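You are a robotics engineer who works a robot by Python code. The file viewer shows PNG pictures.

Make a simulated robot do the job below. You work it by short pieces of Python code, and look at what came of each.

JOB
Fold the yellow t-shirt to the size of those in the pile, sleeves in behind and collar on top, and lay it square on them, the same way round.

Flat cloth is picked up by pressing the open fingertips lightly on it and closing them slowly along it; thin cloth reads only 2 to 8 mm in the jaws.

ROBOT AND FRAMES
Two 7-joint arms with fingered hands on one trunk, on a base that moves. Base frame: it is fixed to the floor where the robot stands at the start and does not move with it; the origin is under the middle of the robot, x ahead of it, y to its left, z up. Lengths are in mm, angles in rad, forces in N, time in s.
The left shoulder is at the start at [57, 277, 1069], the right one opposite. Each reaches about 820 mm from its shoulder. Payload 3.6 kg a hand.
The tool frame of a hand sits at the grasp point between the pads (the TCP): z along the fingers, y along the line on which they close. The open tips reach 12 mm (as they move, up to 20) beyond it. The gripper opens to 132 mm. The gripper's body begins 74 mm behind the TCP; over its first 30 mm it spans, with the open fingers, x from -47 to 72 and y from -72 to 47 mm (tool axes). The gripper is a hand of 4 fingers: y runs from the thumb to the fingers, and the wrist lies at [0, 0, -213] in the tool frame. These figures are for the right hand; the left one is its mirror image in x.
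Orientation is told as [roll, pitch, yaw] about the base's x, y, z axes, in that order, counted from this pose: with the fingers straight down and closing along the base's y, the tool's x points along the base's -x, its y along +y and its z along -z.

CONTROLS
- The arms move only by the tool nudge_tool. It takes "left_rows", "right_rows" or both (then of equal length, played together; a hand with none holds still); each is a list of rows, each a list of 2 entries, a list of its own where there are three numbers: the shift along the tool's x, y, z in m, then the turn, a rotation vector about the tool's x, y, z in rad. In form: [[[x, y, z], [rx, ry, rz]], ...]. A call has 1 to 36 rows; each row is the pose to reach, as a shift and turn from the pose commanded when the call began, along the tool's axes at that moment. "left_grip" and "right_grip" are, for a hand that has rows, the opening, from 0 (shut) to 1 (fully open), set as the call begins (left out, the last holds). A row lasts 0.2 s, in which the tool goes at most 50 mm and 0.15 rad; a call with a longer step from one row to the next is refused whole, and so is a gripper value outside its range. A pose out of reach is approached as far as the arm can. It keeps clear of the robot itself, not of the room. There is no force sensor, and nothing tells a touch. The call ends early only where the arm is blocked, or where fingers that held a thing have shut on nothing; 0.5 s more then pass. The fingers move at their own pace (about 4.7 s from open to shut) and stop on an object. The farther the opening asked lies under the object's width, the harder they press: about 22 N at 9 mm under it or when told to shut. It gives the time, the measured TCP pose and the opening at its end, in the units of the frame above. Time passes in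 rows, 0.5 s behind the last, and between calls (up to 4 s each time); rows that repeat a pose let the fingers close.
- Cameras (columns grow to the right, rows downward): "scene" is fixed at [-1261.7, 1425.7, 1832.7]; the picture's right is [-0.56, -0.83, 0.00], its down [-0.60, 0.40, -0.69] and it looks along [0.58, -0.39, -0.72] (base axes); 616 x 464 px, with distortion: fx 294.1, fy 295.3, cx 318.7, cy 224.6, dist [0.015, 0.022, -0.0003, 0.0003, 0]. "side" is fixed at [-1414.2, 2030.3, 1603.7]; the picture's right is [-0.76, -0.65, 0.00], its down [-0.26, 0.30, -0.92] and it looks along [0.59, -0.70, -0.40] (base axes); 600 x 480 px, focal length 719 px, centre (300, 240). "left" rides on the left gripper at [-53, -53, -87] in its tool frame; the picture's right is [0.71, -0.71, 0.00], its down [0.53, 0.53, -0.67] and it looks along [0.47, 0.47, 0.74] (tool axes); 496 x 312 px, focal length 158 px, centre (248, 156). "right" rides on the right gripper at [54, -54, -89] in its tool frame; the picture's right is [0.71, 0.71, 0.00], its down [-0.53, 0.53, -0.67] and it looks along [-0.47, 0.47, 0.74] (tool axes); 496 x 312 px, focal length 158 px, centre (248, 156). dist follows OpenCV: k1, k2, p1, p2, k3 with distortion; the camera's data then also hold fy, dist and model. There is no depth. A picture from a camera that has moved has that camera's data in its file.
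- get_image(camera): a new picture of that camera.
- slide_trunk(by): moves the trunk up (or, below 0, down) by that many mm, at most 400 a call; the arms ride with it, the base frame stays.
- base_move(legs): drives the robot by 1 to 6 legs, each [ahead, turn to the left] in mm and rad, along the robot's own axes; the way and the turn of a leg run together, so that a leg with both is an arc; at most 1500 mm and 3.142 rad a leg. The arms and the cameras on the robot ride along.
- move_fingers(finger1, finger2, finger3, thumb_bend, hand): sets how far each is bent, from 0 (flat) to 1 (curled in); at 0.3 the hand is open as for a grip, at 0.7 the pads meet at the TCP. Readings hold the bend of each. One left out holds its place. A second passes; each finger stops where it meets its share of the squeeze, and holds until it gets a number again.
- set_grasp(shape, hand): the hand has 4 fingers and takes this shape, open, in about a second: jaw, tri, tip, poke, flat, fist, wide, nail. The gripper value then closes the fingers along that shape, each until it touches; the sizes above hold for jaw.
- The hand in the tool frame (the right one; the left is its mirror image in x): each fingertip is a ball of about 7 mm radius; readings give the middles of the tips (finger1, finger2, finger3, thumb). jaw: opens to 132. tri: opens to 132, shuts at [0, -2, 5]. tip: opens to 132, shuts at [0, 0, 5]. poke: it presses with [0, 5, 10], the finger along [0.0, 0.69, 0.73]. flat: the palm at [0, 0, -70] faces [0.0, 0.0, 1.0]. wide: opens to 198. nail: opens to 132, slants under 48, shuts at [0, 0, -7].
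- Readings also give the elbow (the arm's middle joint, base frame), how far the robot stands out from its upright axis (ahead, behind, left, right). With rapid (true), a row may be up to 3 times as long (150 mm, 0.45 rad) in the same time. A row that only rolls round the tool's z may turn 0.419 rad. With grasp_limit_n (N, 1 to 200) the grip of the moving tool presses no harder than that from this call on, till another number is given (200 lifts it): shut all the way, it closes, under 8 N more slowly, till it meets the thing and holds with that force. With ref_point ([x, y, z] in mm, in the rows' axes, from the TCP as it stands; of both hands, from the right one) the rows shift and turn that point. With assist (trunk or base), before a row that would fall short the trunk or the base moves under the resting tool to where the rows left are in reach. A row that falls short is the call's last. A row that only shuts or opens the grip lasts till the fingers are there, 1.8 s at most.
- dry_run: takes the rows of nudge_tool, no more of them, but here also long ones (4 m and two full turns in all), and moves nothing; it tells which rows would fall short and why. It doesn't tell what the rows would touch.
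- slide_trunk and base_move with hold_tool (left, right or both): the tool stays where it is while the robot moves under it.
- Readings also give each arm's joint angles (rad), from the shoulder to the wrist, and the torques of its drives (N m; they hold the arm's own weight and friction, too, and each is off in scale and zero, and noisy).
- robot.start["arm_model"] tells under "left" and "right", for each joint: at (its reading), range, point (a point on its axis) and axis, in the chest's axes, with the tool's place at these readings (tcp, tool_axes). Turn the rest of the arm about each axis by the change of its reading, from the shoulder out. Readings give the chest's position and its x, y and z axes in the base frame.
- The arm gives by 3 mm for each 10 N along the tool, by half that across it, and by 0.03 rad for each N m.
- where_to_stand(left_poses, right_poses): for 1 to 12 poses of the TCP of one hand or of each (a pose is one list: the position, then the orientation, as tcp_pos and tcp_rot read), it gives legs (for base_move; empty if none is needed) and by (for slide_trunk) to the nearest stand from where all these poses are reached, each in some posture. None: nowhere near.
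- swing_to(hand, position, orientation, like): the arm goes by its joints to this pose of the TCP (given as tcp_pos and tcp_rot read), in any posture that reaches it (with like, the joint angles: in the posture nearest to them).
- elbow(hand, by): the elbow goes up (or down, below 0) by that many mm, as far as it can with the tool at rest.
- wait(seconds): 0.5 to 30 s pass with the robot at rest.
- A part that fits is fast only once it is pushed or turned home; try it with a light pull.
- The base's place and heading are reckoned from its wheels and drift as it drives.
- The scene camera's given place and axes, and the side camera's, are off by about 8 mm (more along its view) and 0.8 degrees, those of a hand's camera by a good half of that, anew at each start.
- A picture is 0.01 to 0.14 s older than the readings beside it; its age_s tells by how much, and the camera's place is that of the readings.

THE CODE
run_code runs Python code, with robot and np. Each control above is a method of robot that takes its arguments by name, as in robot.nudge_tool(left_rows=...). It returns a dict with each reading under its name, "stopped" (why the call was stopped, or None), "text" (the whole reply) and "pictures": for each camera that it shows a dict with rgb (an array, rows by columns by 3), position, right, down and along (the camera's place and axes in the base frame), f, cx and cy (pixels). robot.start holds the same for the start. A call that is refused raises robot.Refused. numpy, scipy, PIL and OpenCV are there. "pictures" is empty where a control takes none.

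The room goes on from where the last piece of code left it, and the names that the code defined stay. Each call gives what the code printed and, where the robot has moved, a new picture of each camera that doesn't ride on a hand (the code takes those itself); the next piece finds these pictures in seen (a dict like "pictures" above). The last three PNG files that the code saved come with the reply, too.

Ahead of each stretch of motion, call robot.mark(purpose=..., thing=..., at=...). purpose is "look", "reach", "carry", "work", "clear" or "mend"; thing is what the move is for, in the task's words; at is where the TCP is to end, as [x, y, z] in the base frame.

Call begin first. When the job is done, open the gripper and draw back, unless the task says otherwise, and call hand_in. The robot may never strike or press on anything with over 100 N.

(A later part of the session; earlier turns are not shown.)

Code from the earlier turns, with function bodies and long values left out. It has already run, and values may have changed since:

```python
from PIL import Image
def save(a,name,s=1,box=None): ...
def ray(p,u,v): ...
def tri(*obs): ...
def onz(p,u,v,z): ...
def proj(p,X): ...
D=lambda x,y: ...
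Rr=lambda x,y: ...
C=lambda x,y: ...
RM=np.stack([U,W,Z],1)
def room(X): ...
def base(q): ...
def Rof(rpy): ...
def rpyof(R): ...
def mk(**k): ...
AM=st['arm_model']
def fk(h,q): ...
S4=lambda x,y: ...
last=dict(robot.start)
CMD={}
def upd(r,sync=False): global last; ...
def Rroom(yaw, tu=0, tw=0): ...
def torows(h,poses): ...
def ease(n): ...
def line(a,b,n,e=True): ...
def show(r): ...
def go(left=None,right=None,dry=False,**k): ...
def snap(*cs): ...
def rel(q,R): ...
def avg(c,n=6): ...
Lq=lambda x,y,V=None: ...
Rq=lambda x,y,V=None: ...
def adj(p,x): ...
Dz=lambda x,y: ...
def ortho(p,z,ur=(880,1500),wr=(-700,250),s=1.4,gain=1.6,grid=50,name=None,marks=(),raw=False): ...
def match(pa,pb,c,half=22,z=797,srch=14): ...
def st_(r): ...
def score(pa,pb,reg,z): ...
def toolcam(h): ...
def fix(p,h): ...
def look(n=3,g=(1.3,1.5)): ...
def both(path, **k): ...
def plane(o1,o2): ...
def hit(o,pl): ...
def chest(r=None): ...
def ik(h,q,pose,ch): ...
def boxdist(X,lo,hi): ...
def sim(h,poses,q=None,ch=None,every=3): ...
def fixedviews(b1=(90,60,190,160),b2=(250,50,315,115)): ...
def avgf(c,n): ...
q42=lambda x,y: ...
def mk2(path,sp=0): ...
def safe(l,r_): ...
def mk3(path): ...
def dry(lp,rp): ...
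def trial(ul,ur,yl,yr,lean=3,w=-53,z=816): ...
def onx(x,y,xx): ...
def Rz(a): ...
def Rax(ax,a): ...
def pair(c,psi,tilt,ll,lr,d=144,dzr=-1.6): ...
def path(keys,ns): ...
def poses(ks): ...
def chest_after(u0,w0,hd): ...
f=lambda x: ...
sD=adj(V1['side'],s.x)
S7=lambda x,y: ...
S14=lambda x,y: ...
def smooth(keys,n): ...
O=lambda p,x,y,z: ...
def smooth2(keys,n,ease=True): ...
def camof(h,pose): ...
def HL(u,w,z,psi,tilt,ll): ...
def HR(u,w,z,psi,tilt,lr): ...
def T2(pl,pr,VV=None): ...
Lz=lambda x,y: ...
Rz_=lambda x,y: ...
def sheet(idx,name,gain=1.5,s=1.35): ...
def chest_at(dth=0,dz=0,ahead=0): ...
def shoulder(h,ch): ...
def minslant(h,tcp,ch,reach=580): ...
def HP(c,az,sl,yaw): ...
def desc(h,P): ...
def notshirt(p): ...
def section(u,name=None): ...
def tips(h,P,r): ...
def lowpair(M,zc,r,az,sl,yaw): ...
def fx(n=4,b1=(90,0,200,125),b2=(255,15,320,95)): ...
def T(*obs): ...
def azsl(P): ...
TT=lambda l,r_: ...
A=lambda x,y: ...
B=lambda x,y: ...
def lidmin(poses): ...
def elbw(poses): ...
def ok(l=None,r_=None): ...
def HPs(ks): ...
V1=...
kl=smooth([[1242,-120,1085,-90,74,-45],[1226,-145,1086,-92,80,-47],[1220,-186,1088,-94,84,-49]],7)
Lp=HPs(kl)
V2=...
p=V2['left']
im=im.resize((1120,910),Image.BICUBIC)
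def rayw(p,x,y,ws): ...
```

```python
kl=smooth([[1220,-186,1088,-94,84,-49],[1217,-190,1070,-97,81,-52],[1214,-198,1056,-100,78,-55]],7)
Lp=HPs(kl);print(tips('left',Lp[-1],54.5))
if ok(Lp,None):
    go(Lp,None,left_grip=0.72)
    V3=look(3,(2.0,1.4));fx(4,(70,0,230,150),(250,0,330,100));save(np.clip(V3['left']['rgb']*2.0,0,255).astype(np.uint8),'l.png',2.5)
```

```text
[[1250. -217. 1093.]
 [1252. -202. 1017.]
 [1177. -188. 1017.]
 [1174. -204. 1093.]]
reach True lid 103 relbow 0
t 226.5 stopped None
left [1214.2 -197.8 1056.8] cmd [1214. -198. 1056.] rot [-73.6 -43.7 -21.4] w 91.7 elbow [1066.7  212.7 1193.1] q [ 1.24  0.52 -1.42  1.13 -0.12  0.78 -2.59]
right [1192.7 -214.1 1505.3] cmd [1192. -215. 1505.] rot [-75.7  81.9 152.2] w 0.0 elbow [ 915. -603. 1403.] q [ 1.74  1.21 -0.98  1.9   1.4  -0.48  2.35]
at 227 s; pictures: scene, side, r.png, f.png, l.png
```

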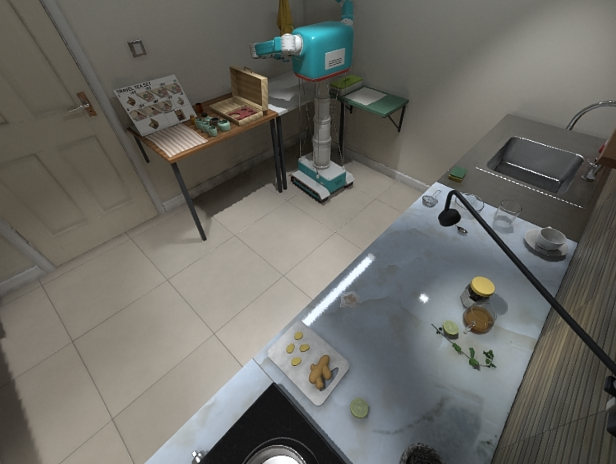

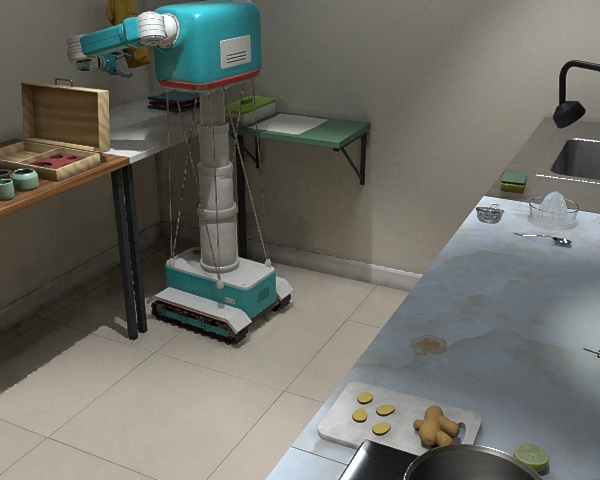

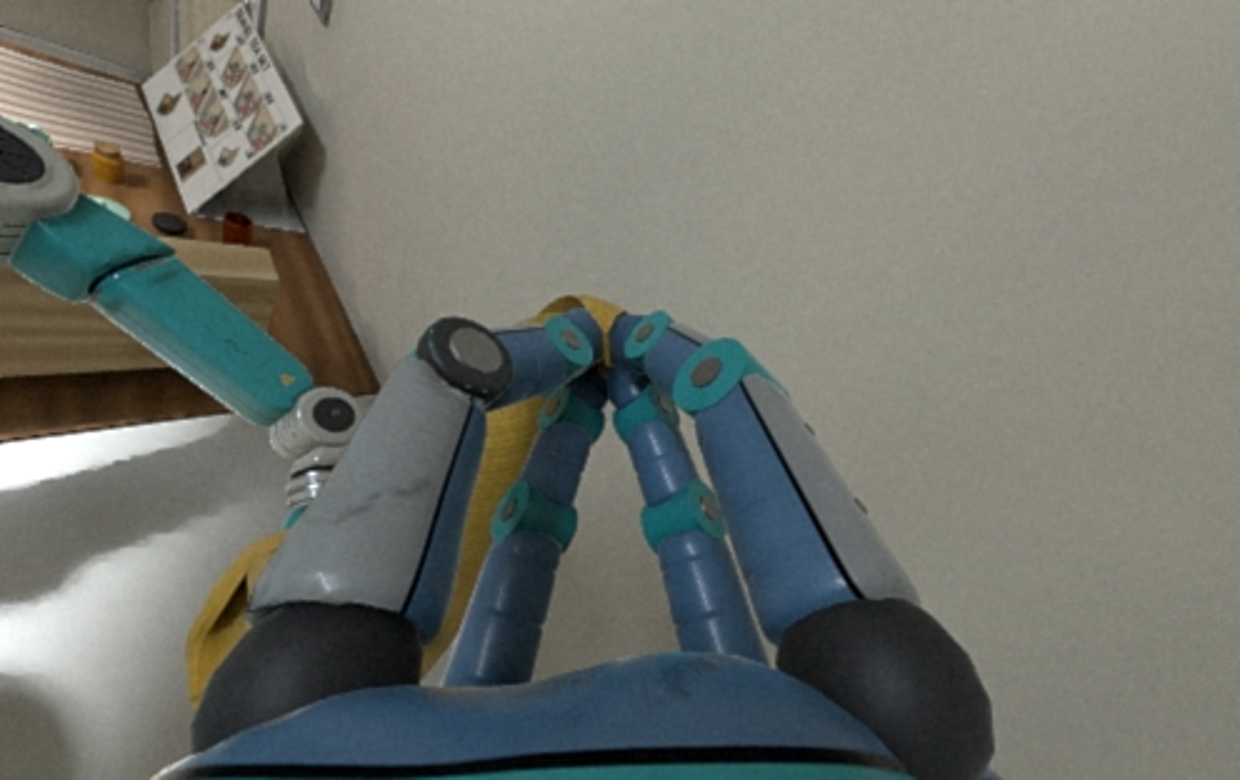

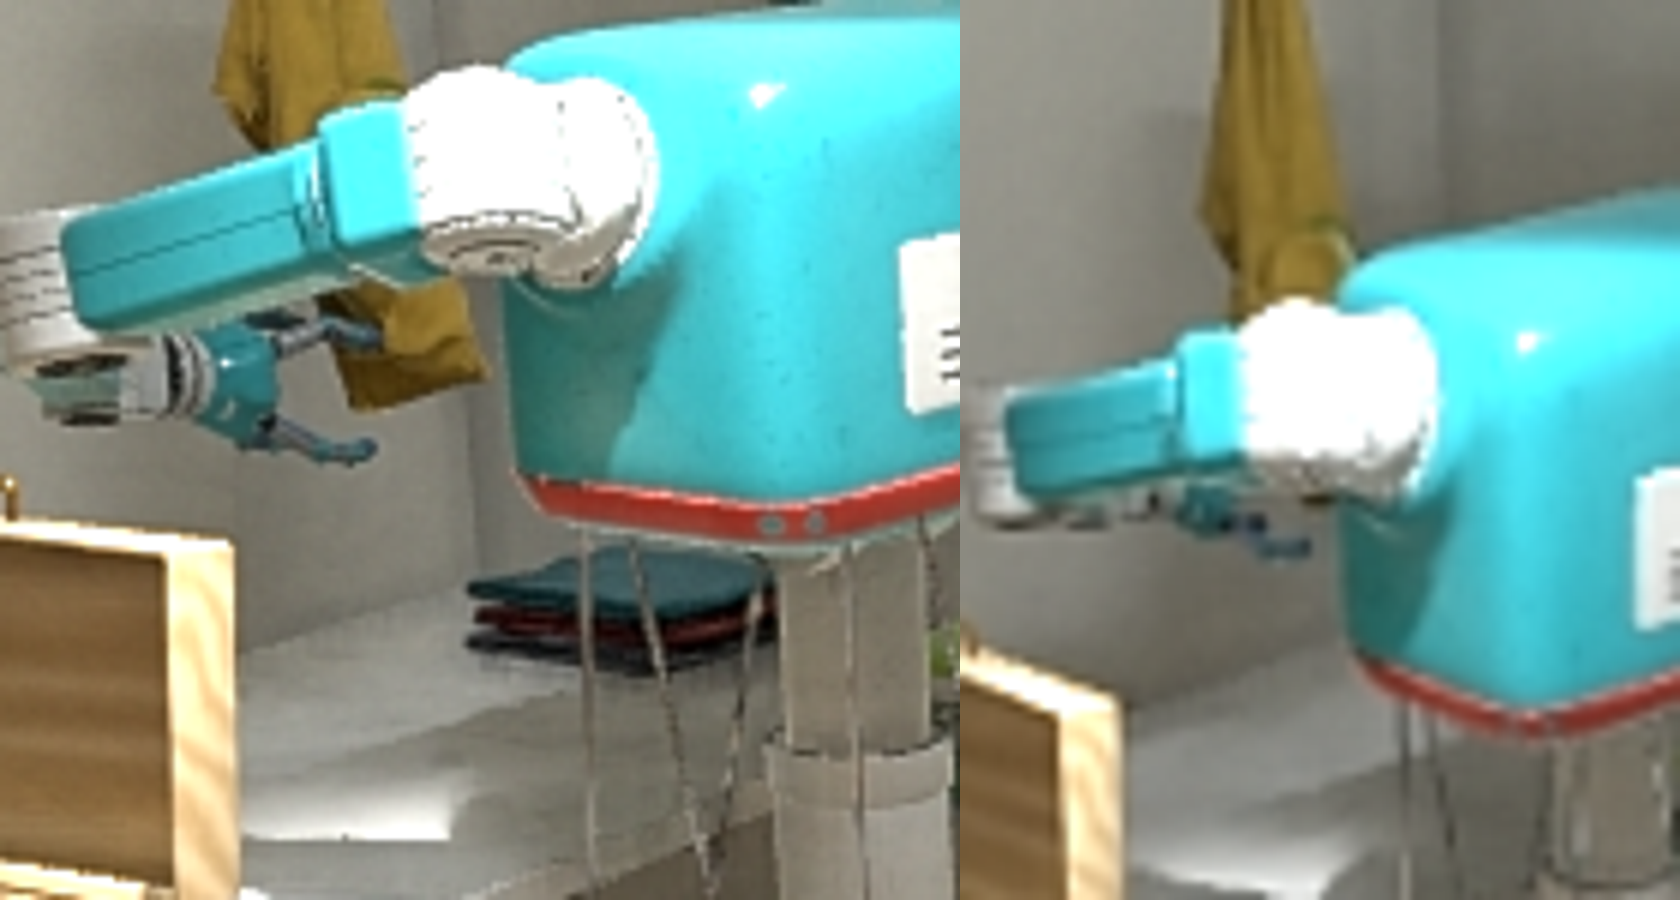

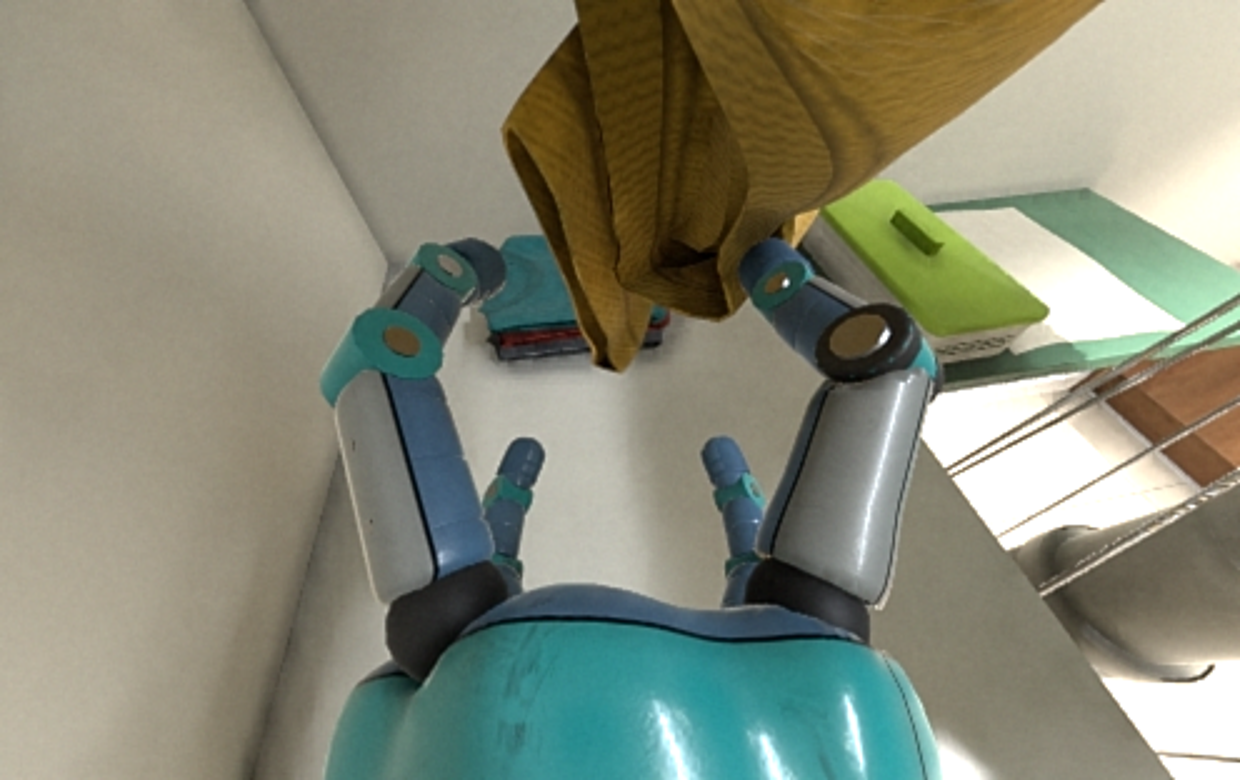

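```python
ks=path([[1214,-198,1056,-100,78,-55],[1203,-186,1042,-100,77,-55],[1206,-190,1038,-99,76,-54],[1206,-214,1038,-98,76,-53]],[4,3,4])
Lp=HPs(ks);print(tips('left',Lp[-1],71))
if ok(Lp,None):
    go(Lp,None,left_grip=0.97)
    V4=look(3,(2.0,1.4));fx(4,(70,0,230,150),(250,0,330,100));save(np.clip(V4['left']['rgb']*2.0,0,255).astype(np.uint8),'l.png',2.5)
```

```text
[[1253. -238. 1086.]
 [1257. -214.  988.]
 [1157. -200.  988.]
 [1154. -224. 1086.]]
reach True lid 106 relbow 0
t 230.0 stopped None
left [1206.1 -213.8 1039.4] cmd [1206. -214. 1038.] rot [-70.5 -43.3 -21.8] w 127.9 elbow [1066.6  204.4 1191.1] q [ 1.24  0.49 -1.46  1.16 -0.12  0.68 -2.59]
right [1192.8 -214.2 1505.3] cmd [1192. -215. 1505.] rot [-75.7  81.9 152.2] w 0.0 elbow [ 915. -603. 1403.] q [ 1.74  1.21 -0.98  1.9   1.39 -0.48  2.36]
at 231 s; pictures: scene, side, r.png, f.png, l.png
```

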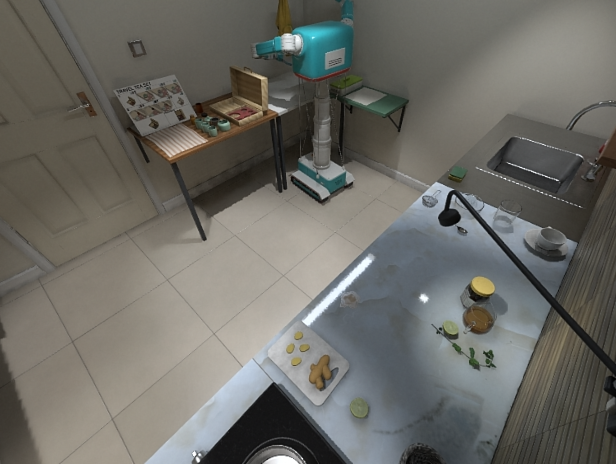

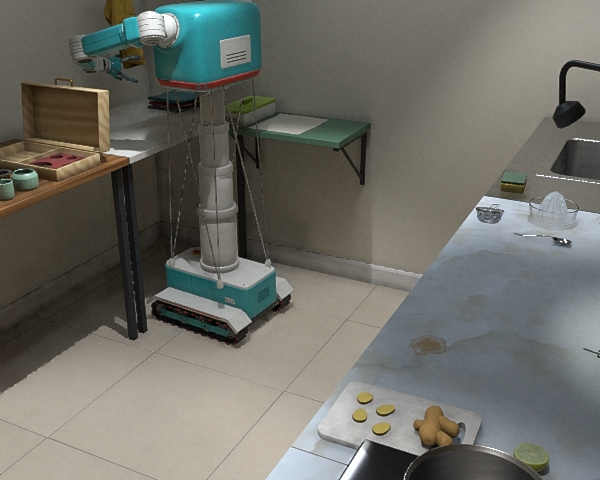

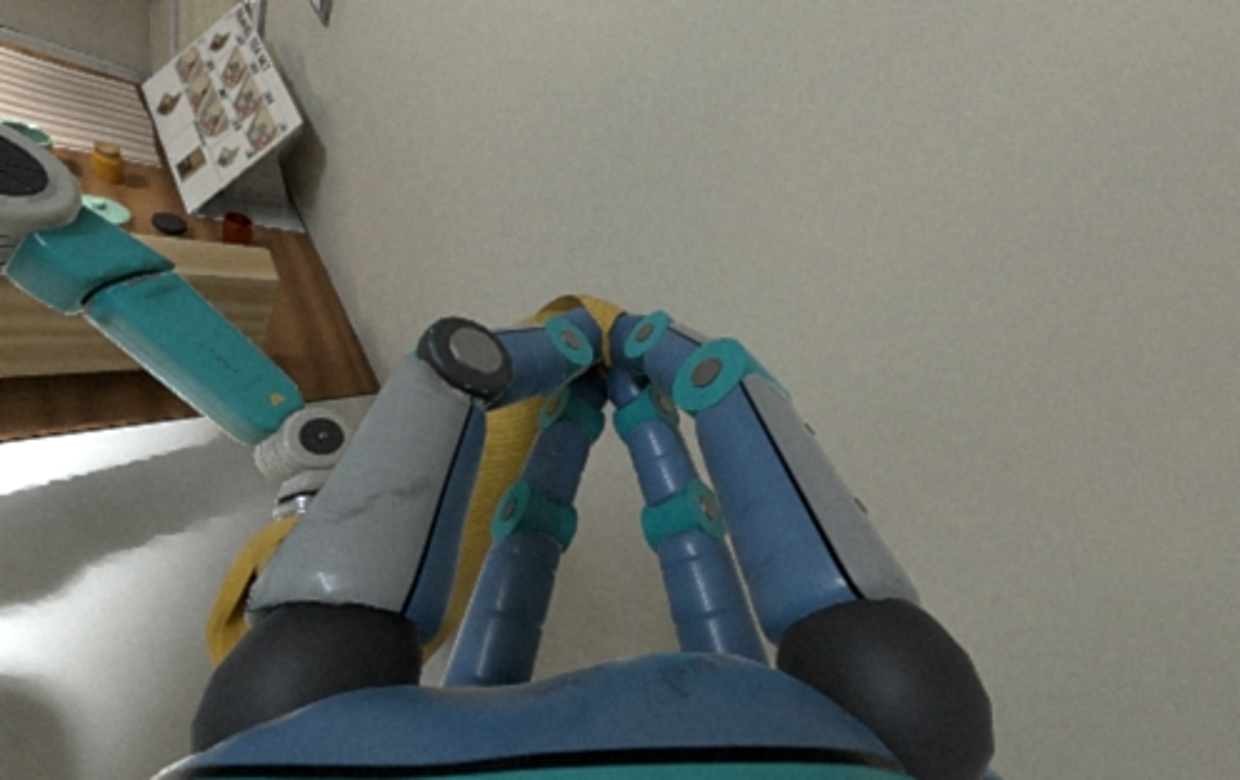

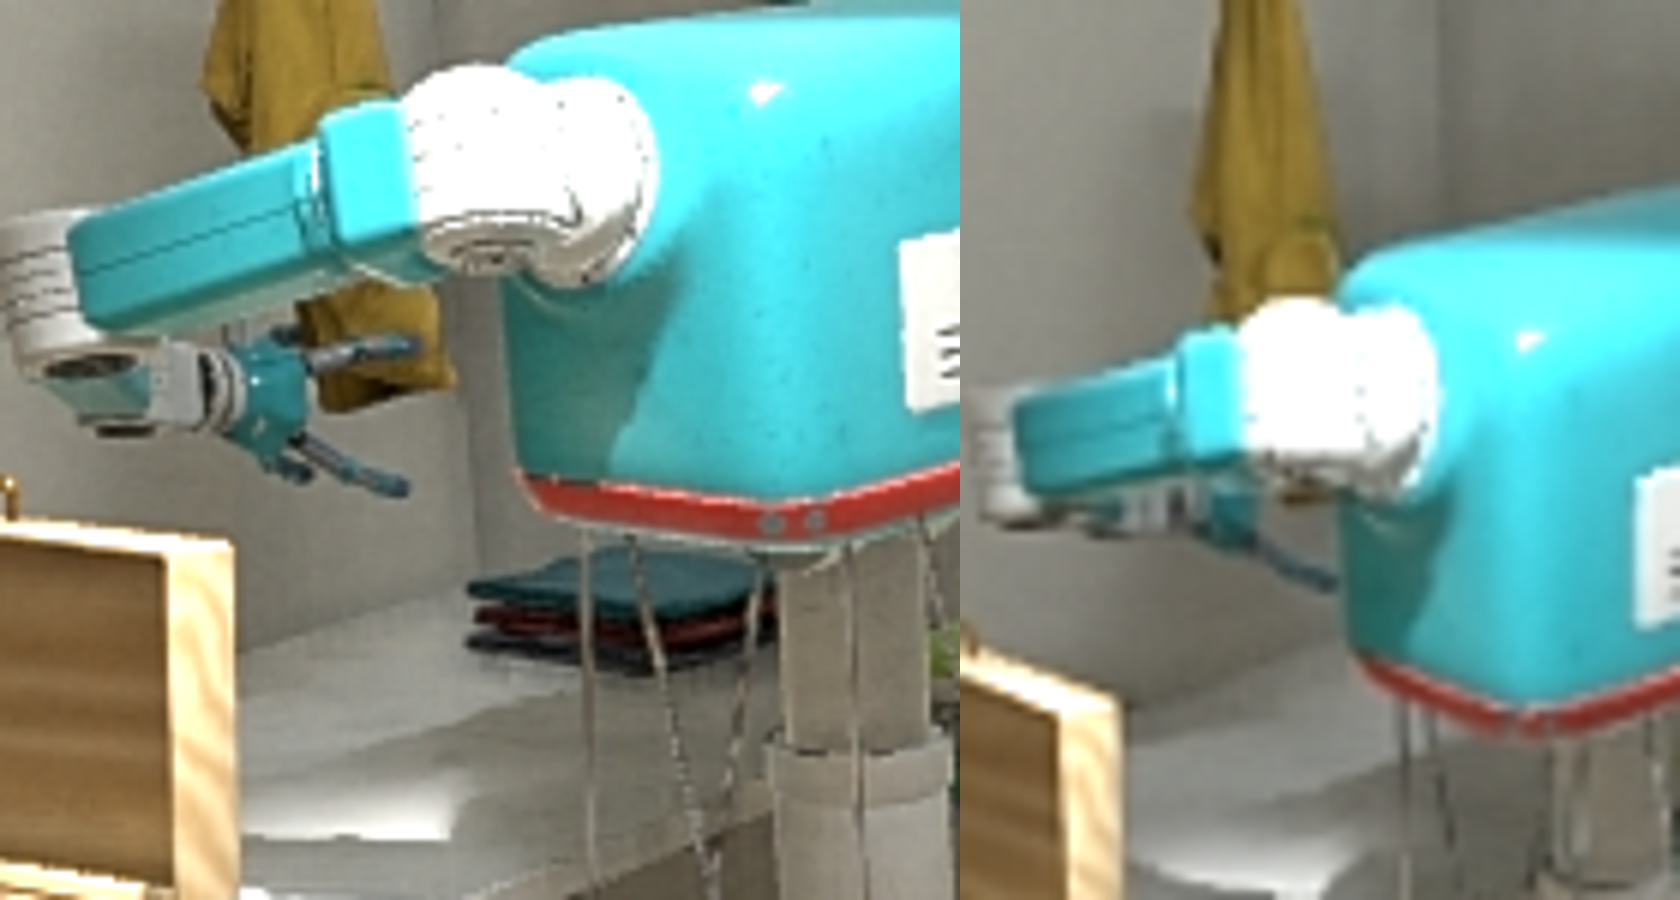

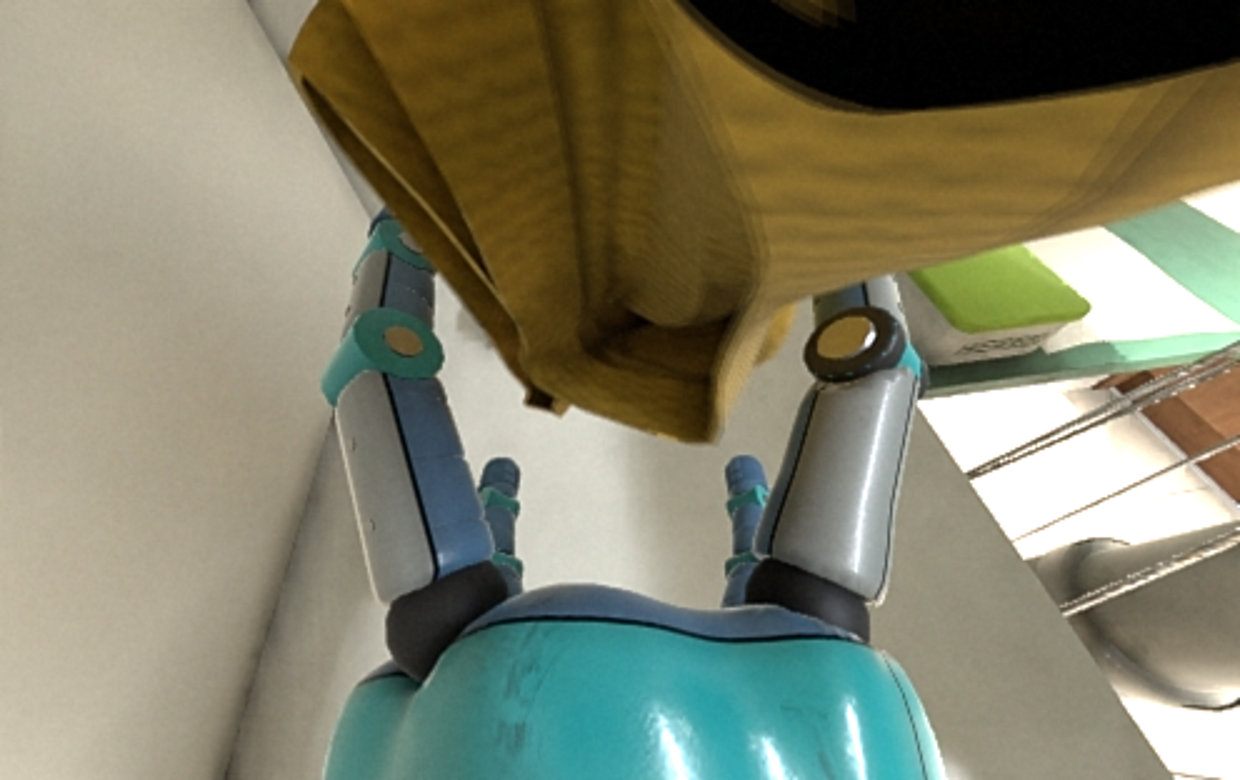

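```python
ks=path([[1206,-214,1038,-98,76,-53],[1208,-203,1062,-98,76,-53],[1209,-200,1082,-98,76,-53],[1209,-200,1082,-98,76,-53]],[11,10,4])
Lp=HPs(ks)
if ok(Lp,None):
    go(Lp,None,left_grip=0.0)
    V5=look(3,(2.0,1.4));fx(4,(70,0,230,150),(250,0,330,100));save(np.clip(V5['left']['rgb']*2.0,0,255).astype(np.uint8),'l.png',2.5)
```

```text
reach True lid 117 relbow 0
t 236.7 stopped None
left [1209.  -199.7 1082.9] cmd [1209. -200. 1082.] rot [-70.6 -43.2 -21.8] w 0.0 elbow [1069.8  226.4 1220.1] q [ 1.3   0.58 -1.45  1.27 -0.13  0.66 -2.51]
right [1192.7 -214.3 1505.3] cmd [1192. -215. 1505.] rot [-75.7  81.9 152.1] w 0.0 elbow [ 915. -603. 1403.] q [ 1.74  1.21 -0.98  1.9   1.39 -0.48  2.36]
at 238 s; pictures: scene, side, r.png, f.png, l.png
```

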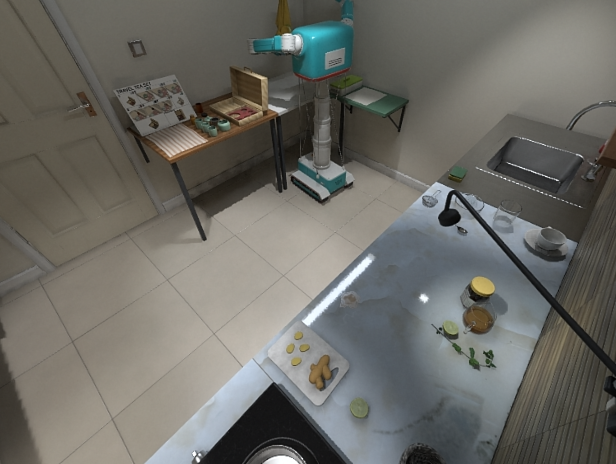

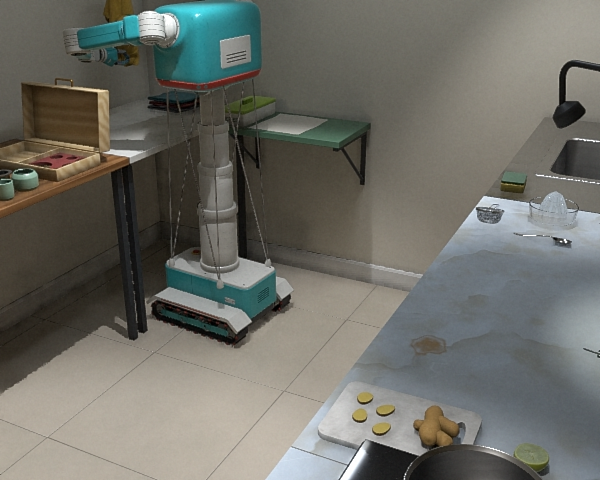

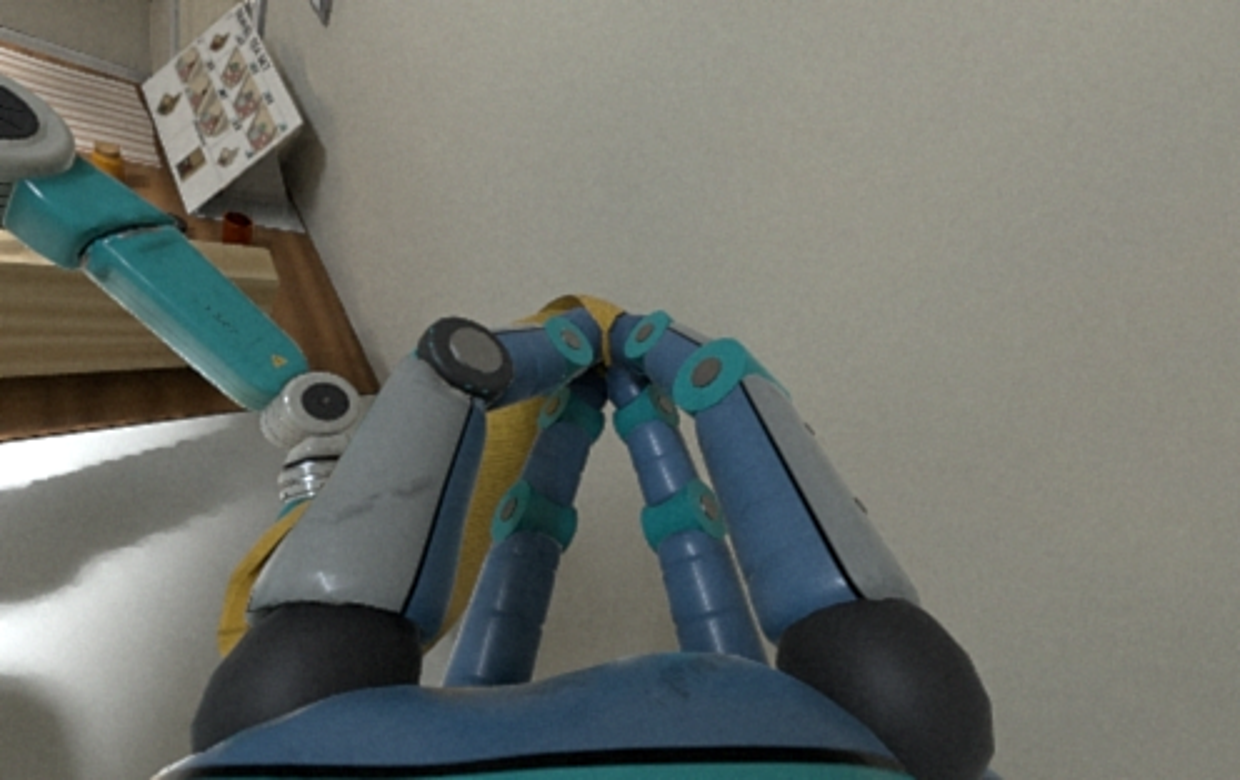

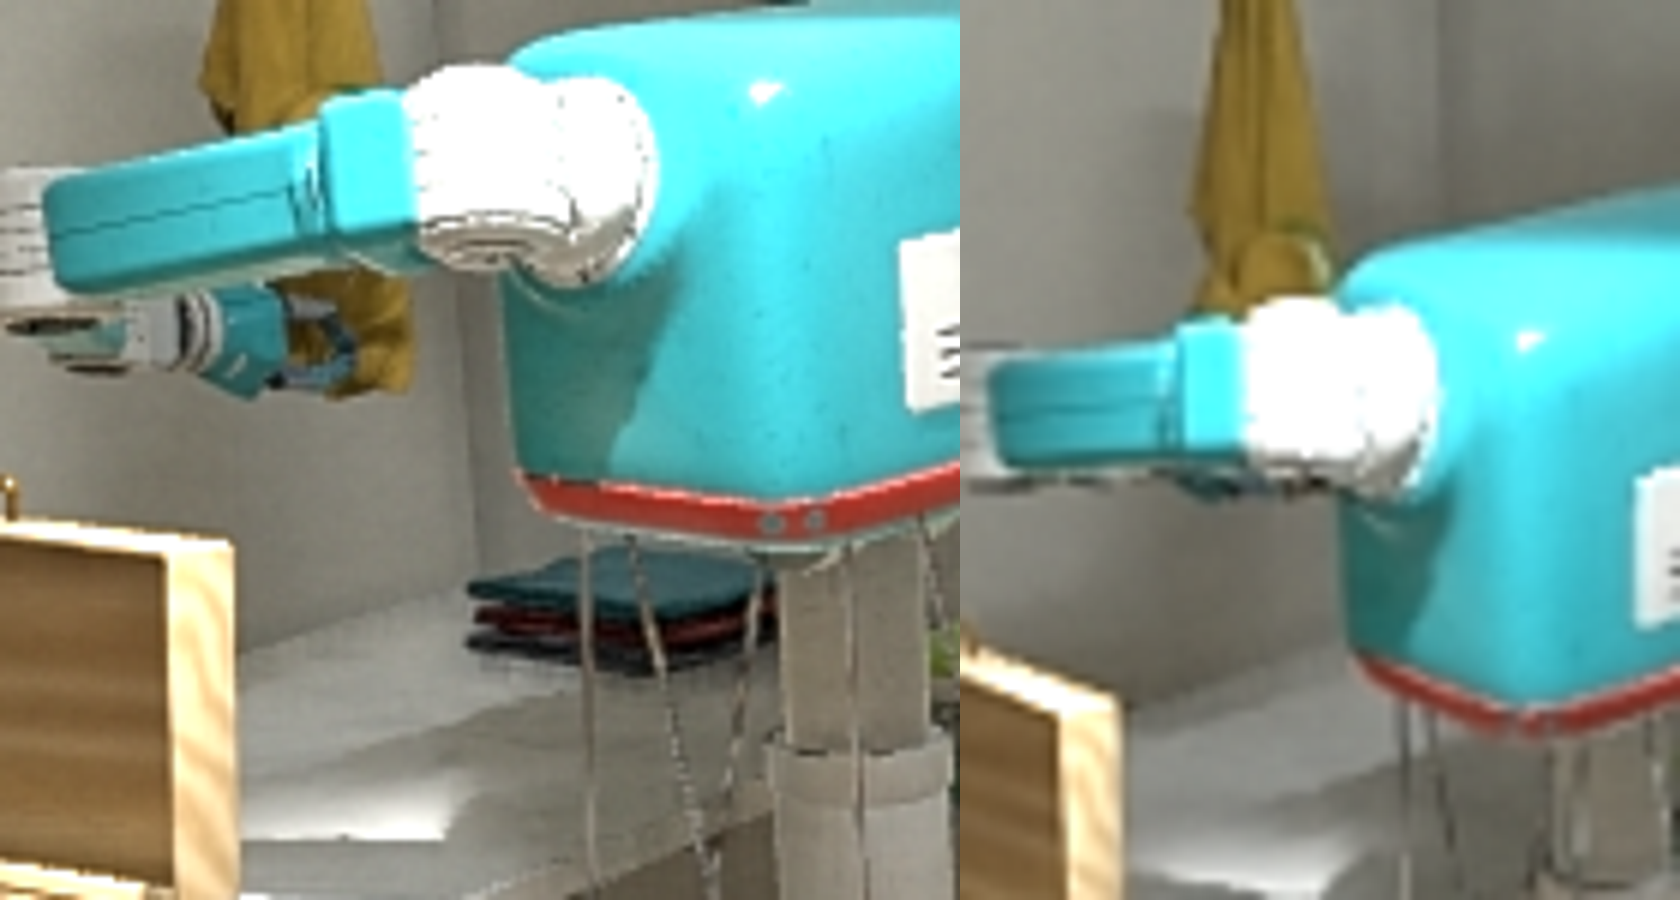

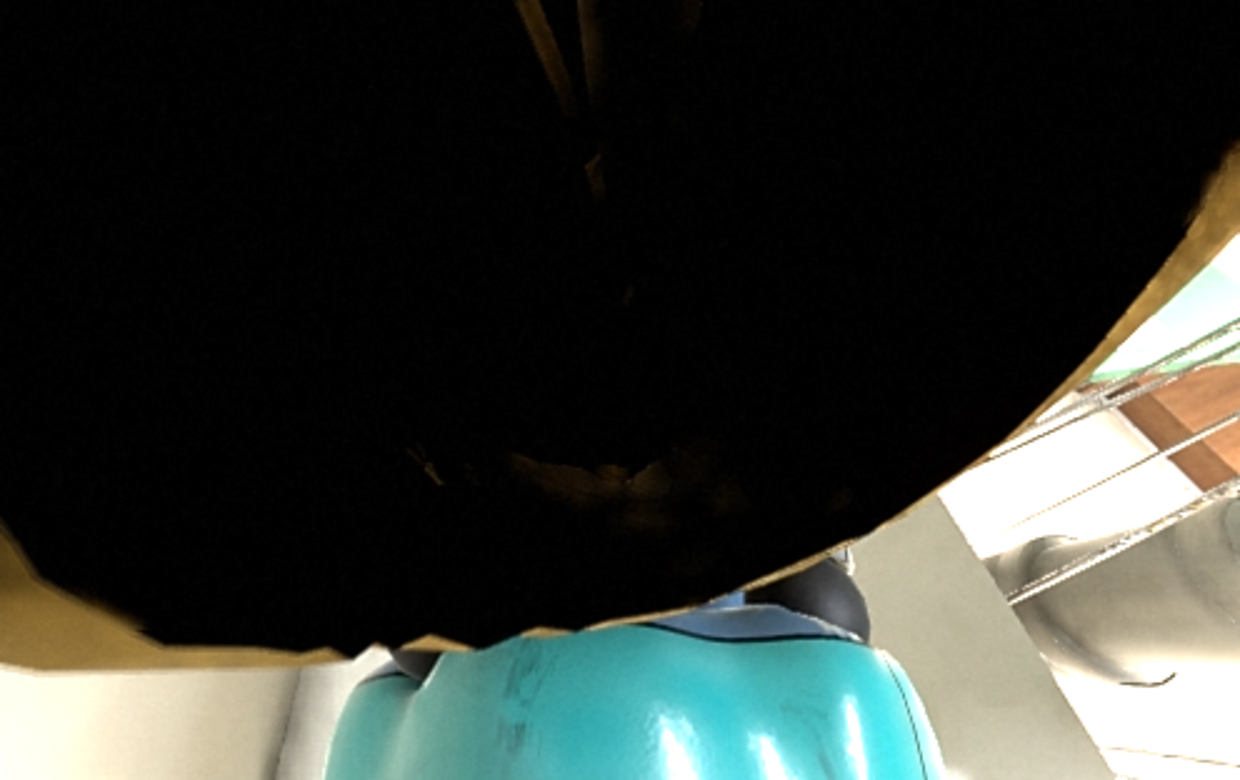

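```python
show(last)
n=24;s=ease(n);Lp=[];Rp=[]
M0=np.array([1200.5,-207.5,1293.5]);M1=np.array([1170,-180,1235.])
for t in s:
    M=M0+(M1-M0)*t;ph=np.radians(2+88*t);h=212+5*t
    d=np.array([0.04*(1-t),np.sin(ph),-np.cos(ph)]);d/=np.linalg.norm(d)
    a=np.array([-98,76,-53])*(1-t)+np.array([-65,50,-25])*t
    b=np.array([48,88,-140])*(1-t)+np.array([40,50,-148])*t
    Lp.append(HP(M+h*d,*a));Rp.append(HP(M-h*d,*b))
print(room(Lp[0][0]),room(Rp[0][0]),room(Lp[-1][0]),room(Rp[-1][0]))
print(ok(Lp,Rp));sim('left',Lp,every=6);sim('right',Rp,every=6)
```

```text
t 236.7 stopped None
left [1209.  -199.7 1082.9] cmd [1209. -200. 1082.] rot [-70.6 -43.2 -21.8] w 0.0 elbow [1069.8  226.4 1220.1] q [ 1.3   0.58 -1.45  1.27 -0.13  0.66 -2.51]
right [1192.7 -214.3 1505.3] cmd [1192. -215. 1505.] rot [-75.7  81.9 152.1] w 0.0 elbow [ 915. -603. 1403.] q [ 1.74  1.21 -0.98  1.9   1.39 -0.48  2.36]
[1208.1 -191.9 1080.7] [1191.5 -221.8 1503.6] [1170.   37. 1235.] [1170. -397. 1235.]
reach True lid 133 relbow -676
False
left 5 q [ 1.31  0.83 -1.51  1.57 -0.15  0.48 -2.46] minmargin 0.54 j7 err 0.000 elbow [1052.  297. 1249.] wrist [1206.   71. 1152.] lid 134
left 11 q [ 1.49  1.16 -1.69  1.89 -0.19  0.33 -2.3 ] minmargin 0.63 j4 err 0.000 elbow [1008.  365. 1326.] wrist [1161.  148. 1212.] lid 162
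left 17 q [ 1.99  1.36 -2.08  2.07 -0.29  0.29 -1.99] minmargin 0.44 j4 err 0.000 elbow [ 949.  384. 1422.] wrist [1123.  186. 1302.] lid 214
left 23 q [ 2.41  1.35 -2.39  2.11 -0.37  0.34 -1.7 ] minmargin 0.18 j3 err 0.000 elbow [ 908.  370. 1484.] wrist [1101.  185. 1372.] lid 256
right 5 q [ 1.68  1.35 -0.95  1.91  1.74 -0.58  2.03] minmargin 0.61 j4 err 0.000 elbow [ 879. -632. 1397.] wrist [1043. -426. 1518.] lid 706
right 11 q [ 1.54  1.52 -0.92  1.94  1.97 -0.72  1.77] minmargin 0.58 j4 err 0.000 elbow [ 835. -661. 1379.] wrist [1038. -486. 1490.] lid 735
right 17 q [ 1.4   1.61 -1.    2.02  1.96 -0.74  1.69] minmargin 0.50 j4 err 0.000 elbow [ 809. -674. 1366.] wrist [1040. -511. 1427.] lid 731
right 23 q [ 1.34  1.59 -1.09  2.09  1.8  -0.73  1.78] minmargin 0.43 j4 err 0.000 elbow [ 814. -676. 1354.] wrist [1045. -502. 1372.] lid 708
at 238 s; pictures: scene, side
```

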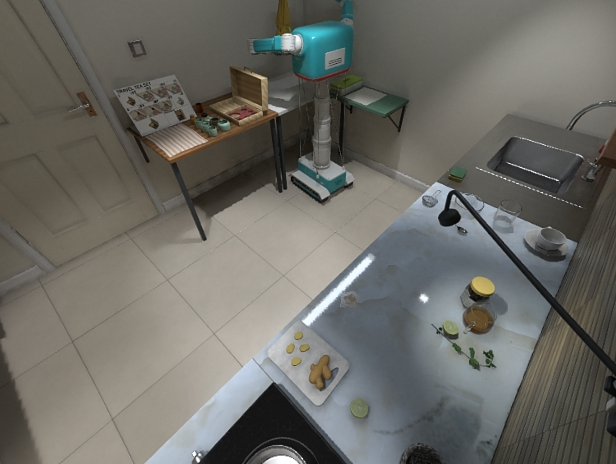

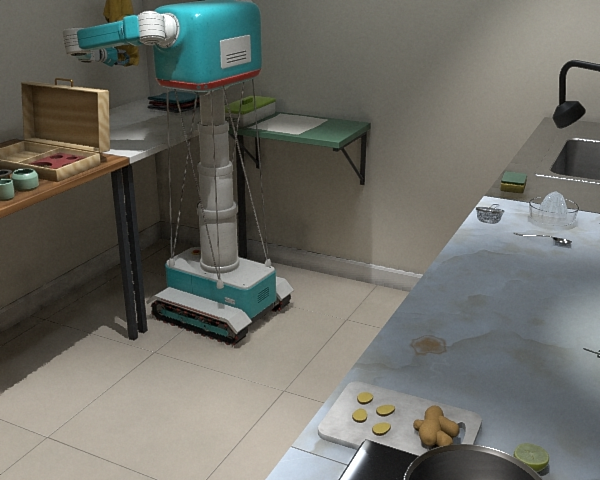

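```python
def armpts(h,q,ch): return room(fk(h,q)[2]@ch[1].T+ch[0])
def swivel(h,q,pose,ch,by):
    q=np.array(q,float);z0=armpts(h,q,ch)[3][2];rg=np.array(AM[h]['range'])
    for _ in range(400):
        p,R,pts,ax=fk(h,q);J=np.vstack([np.cross(ax,p-pts).T/300,ax.T]);n=np.linalg.svd(J)[2][-1]
        z=armpts(h,q,ch)[3][2];g=armpts(h,q+1e-3*n,ch)[3][2]-z
        if abs(z-z0)>=abs(by) or abs(g)<5e-3:break
        q2,_=ik(h,q+0.02*n*np.sign(g*by),pose,ch)
        if np.minimum(q2-rg[:,0],rg[:,1]-q2).min()<0.03:break
        q=q2
    return q
def stretch(M1,dir1,a1,b1,n=24,h1=217):
    Lp=[];Rp=[];M0=np.array([1200.5,-207.5,1293.5]);d0=np.array([17,15,-423.]);d0/=np.linalg.norm(d0)
    d1=np.array(dir1,float);d1/=np.linalg.norm(d1);om=np.arccos(d0@d1)
    for t in ease(n):
        M=M0+(np.array(M1)-M0)*t;h=212+(h1-212)*t;d=(np.sin((1-t)*om)*d0+np.sin(t*om)*d1)/np.sin(om)
        a=np.array([-98,76,-53])*(1-t)+np.array(a1)*t;b=np.array([48,88,-140])*(1-t)+np.array(b1)*t
        Lp.append(HP(M+h*d,*a));Rp.append(HP(M-h*d,*b))
    return Lp,Rp
ch=chest()
Lp,Rp=stretch([1150,-125,1190],[-0.15,1,0],[-55,55,-15],[15,45,-165])
print(room(Lp[-1][0]),room(Rp[-1][0]))
Rl=line(Rp[-1],HP([1280,-340,835],15,25,-165),8);Ll=line(Lp[-1],HP([1215,80,835],-20,15,10),8)
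for by in (0,120,-120):
    q=swivel('right',last['right_joint angles'],CMD['right'],ch,by) if by else np.array(last['right_joint angles'])
    print('by',by,armpts('right',q,ch)[3].round(),q.round(2));sim('right',Rp+Rl,q=q,every=4)
sim('left',Lp+Ll,every=4)
```

```text
[1117.8   89.6 1190. ] [1182.2 -339.6 1190. ]
by 0 [ 915. -603. 1403.] [ 1.74  1.21 -0.98  1.9   1.39 -0.48  2.36]
right 3 q [ 1.74  1.28 -1.    1.94  1.47 -0.57  2.3 ] minmargin 0.58 j4 err 0.000 elbow [ 896. -617. 1406.] wrist [1040. -390. 1515.] lid 683
right 7 q [ 1.74  1.37 -1.03  1.99  1.51 -0.68  2.27] minmargin 0.52 j4 err 0.000 elbow [ 874. -632. 1405.] wrist [1030. -410. 1506.] lid 693
right 11 q [ 1.7   1.44 -1.09  2.07  1.46 -0.78  2.31] minmargin 0.44 j4 err 0.000 elbow [ 857. -644. 1399.] wrist [1025. -421. 1476.] lid 690
right 15 q [ 1.65  1.45 -1.17  2.16  1.34 -0.87  2.43] minmargin 0.35 j4 err 0.000 elbow [ 857. -648. 1388.] wrist [1026. -417. 1429.] lid 672
right 19 q [ 1.59  1.38 -1.25  2.22  1.2  -0.97  2.59] minmargin 0.30 j4 err 0.000 elbow [ 876. -643. 1374.] wrist [1031. -399. 1379.] lid 644
right 23 q [ 1.55  1.3  -1.31  2.23  1.1  -1.06  2.7 ] minmargin 0.28 j4 err 0.000 elbow [ 900. -633. 1359.] wrist [1037. -378. 1340.] lid 620
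right 27 q [ 1.32  1.02 -1.49  1.89  0.93 -0.9   2.64] minmargin 0.36 j7 err 0.000 elbow [ 954. -598. 1274.] wrist [1113. -371. 1187.] lid 596
right 31 q [ 1.15  0.62 -1.61  1.18  1.14 -0.67  2.28] minmargin 0.72 j7 err 0.000 elbow [ 993. -510. 1177.] wrist [1193. -363. 1028.] lid 593
by 120 [ 902. -604. 1420.] [ 1.83  1.25 -1.13  1.91  1.41 -0.4   2.39]
right 3 q [ 1.85  1.32 -1.15  1.94  1.5  -0.49  2.32] minmargin 0.57 j4 err 0.000 elbow [ 884. -616. 1423.] wrist [1040. -390. 1515.] lid 683
right 7 q [ 1.85  1.4  -1.18  1.99  1.54 -0.61  2.28] minmargin 0.52 j4 err 0.000 elbow [ 863. -631. 1421.] wrist [1030. -410. 1506.] lid 693
right 11 q [ 1.82  1.46 -1.25  2.07  1.48 -0.71  2.32] minmargin 0.44 j4 err 0.000 elbow [ 848. -642. 1414.] wrist [1025. -421. 1476.] lid 690
right 15 q [ 1.77  1.47 -1.32  2.16  1.35 -0.81  2.45] minmargin 0.35 j4 err 0.000 elbow [ 850. -645. 1404.] wrist [1026. -417. 1429.] lid 672
right 19 q [ 1.71  1.4  -1.4   2.22  1.2  -0.91  2.62] minmargin 0.29 j4 err 0.000 elbow [ 871. -640. 1391.] wrist [1031. -399. 1379.] lid 644
right 23 q [ 1.66  1.31 -1.45  2.23  1.11 -0.99  2.74] minmargin 0.26 j7 err 0.000 elbow [ 896. -629. 1378.] wrist [1037. -378. 1340.] lid 620
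right 27 q [ 1.41  1.02 -1.61  1.89  0.93 -0.84  2.7 ] minmargin 0.30 j7 err 0.000 elbow [ 959. -592. 1294.] wrist [1113. -371. 1187.] lid 596
right 31 q [ 1.22  0.61 -1.72  1.17  1.2  -0.61  2.32] minmargin 0.68 j7 err 0.000 elbow [1000. -505. 1191.] wrist [1193. -363. 1028.] lid 593
by -120 [ 918. -604. 1396.] [ 1.7   1.19 -0.94  1.91  1.38 -0.5   2.35]
right 3 q [ 1.71  1.27 -0.96  1.93  1.46 -0.59  2.3 ] minmargin 0.58 j4 err 0.000 elbow [ 900. -616. 1400.] wrist [1040. -390. 1515.] lid 683
right 7 q [ 1.7   1.36 -0.99  1.99  1.5  -0.7   2.27] minmargin 0.52 j4 err 0.000 elbow [ 877. -632. 1400.] wrist [1030. -410. 1506.] lid 693
right 11 q [ 1.67  1.43 -1.05  2.07  1.46 -0.8   2.31] minmargin 0.44 j4 err 0.000 elbow [ 860. -645. 1394.] wrist [1025. -421. 1476.] lid 690
right 15 q [ 1.62  1.44 -1.13  2.16  1.34 -0.89  2.43] minmargin 0.35 j4 err 0.000 elbow [ 859. -649. 1383.] wrist [1026. -417. 1429.] lid 672
right 19 q [ 1.56  1.38 -1.21  2.22  1.2  -0.99  2.58] minmargin 0.30 j4 err 0.000 elbow [ 878. -644. 1368.] wrist [1031. -399. 1379.] lid 644
right 23 q [ 1.52  1.29 -1.27  2.23  1.1  -1.07  2.69] minmargin 0.28 j4 err 0.000 elbow [ 901. -634. 1353.] wrist [1037. -378. 1340.] lid 620
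right 27 q [ 1.29  1.02 -1.45  1.89  0.92 -0.92  2.62] minmargin 0.38 j7 err 0.000 elbow [ 953. -599. 1267.] wrist [1113. -371. 1187.] lid 596
right 31 q [ 1.14  0.62 -1.57  1.18  1.12 -0.69  2.26] minmargin 0.74 j7 err 0.000 elbow [ 991. -512. 1172.] wrist [1193. -363. 1028.] lid 593
left 3 q [ 1.26  0.76 -1.47  1.51 -0.14  0.5  -2.51] minmargin 0.50 j7 err 0.000 elbow [1056.  281. 1228.] wrist [1207.   52. 1134.] lid 123
left 7 q [ 1.25  1.01 -1.52  1.8  -0.16  0.33 -2.48] minmargin 0.52 j7 err 0.000 elbow [1025.  347. 1254.] wrist [1162.  116. 1148.] lid 116
left 11 q [ 1.32  1.28 -1.62  2.06 -0.16  0.18 -2.42] minmargin 0.46 j4 err 0.000 elbow [ 978.  401. 1302.] wrist [1114.  175. 1181.] lid 122
left 15 q [ 1.61  1.51 -1.89  2.26 -0.18  0.08 -2.29] minmargin 0.26 j4 err 0.000 elbow [ 926.  427. 1364.] wrist [1070.  215. 1228.] lid 143
left 19 q [ 2.23  1.59 -2.47  2.37 -0.2   0.04 -2.14] minmargin 0.09 j3 err 0.000 elbow [ 881.  425. 1426.] wrist [1037.  232. 1277.] lid 167
left 23 q [ 2.67  1.53 -2.86  2.41 -0.16  0.02 -2.05] minmargin -0.30 j3 err 0.000 elbow [ 852.  410. 1469.] wrist [1018.  232. 1312.] lid 185
left 27 q [ 2.05  1.   -2.58  2.18  0.01 -0.29 -1.9 ] minmargin -0.02 j3 err 0.000 elbow [1010.  300. 1436.] wrist [1078.  168. 1187.] lid 116
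left 31 q [ 1.76  0.33 -2.76  1.54  0.42 -0.05 -1.71] minmargin -0.19 j3 err 0.000 elbow [1078.  132. 1315.] wrist [1163.   99. 1041.] lid 141
at 238 s; pictures: none, as the robot has not moved
```

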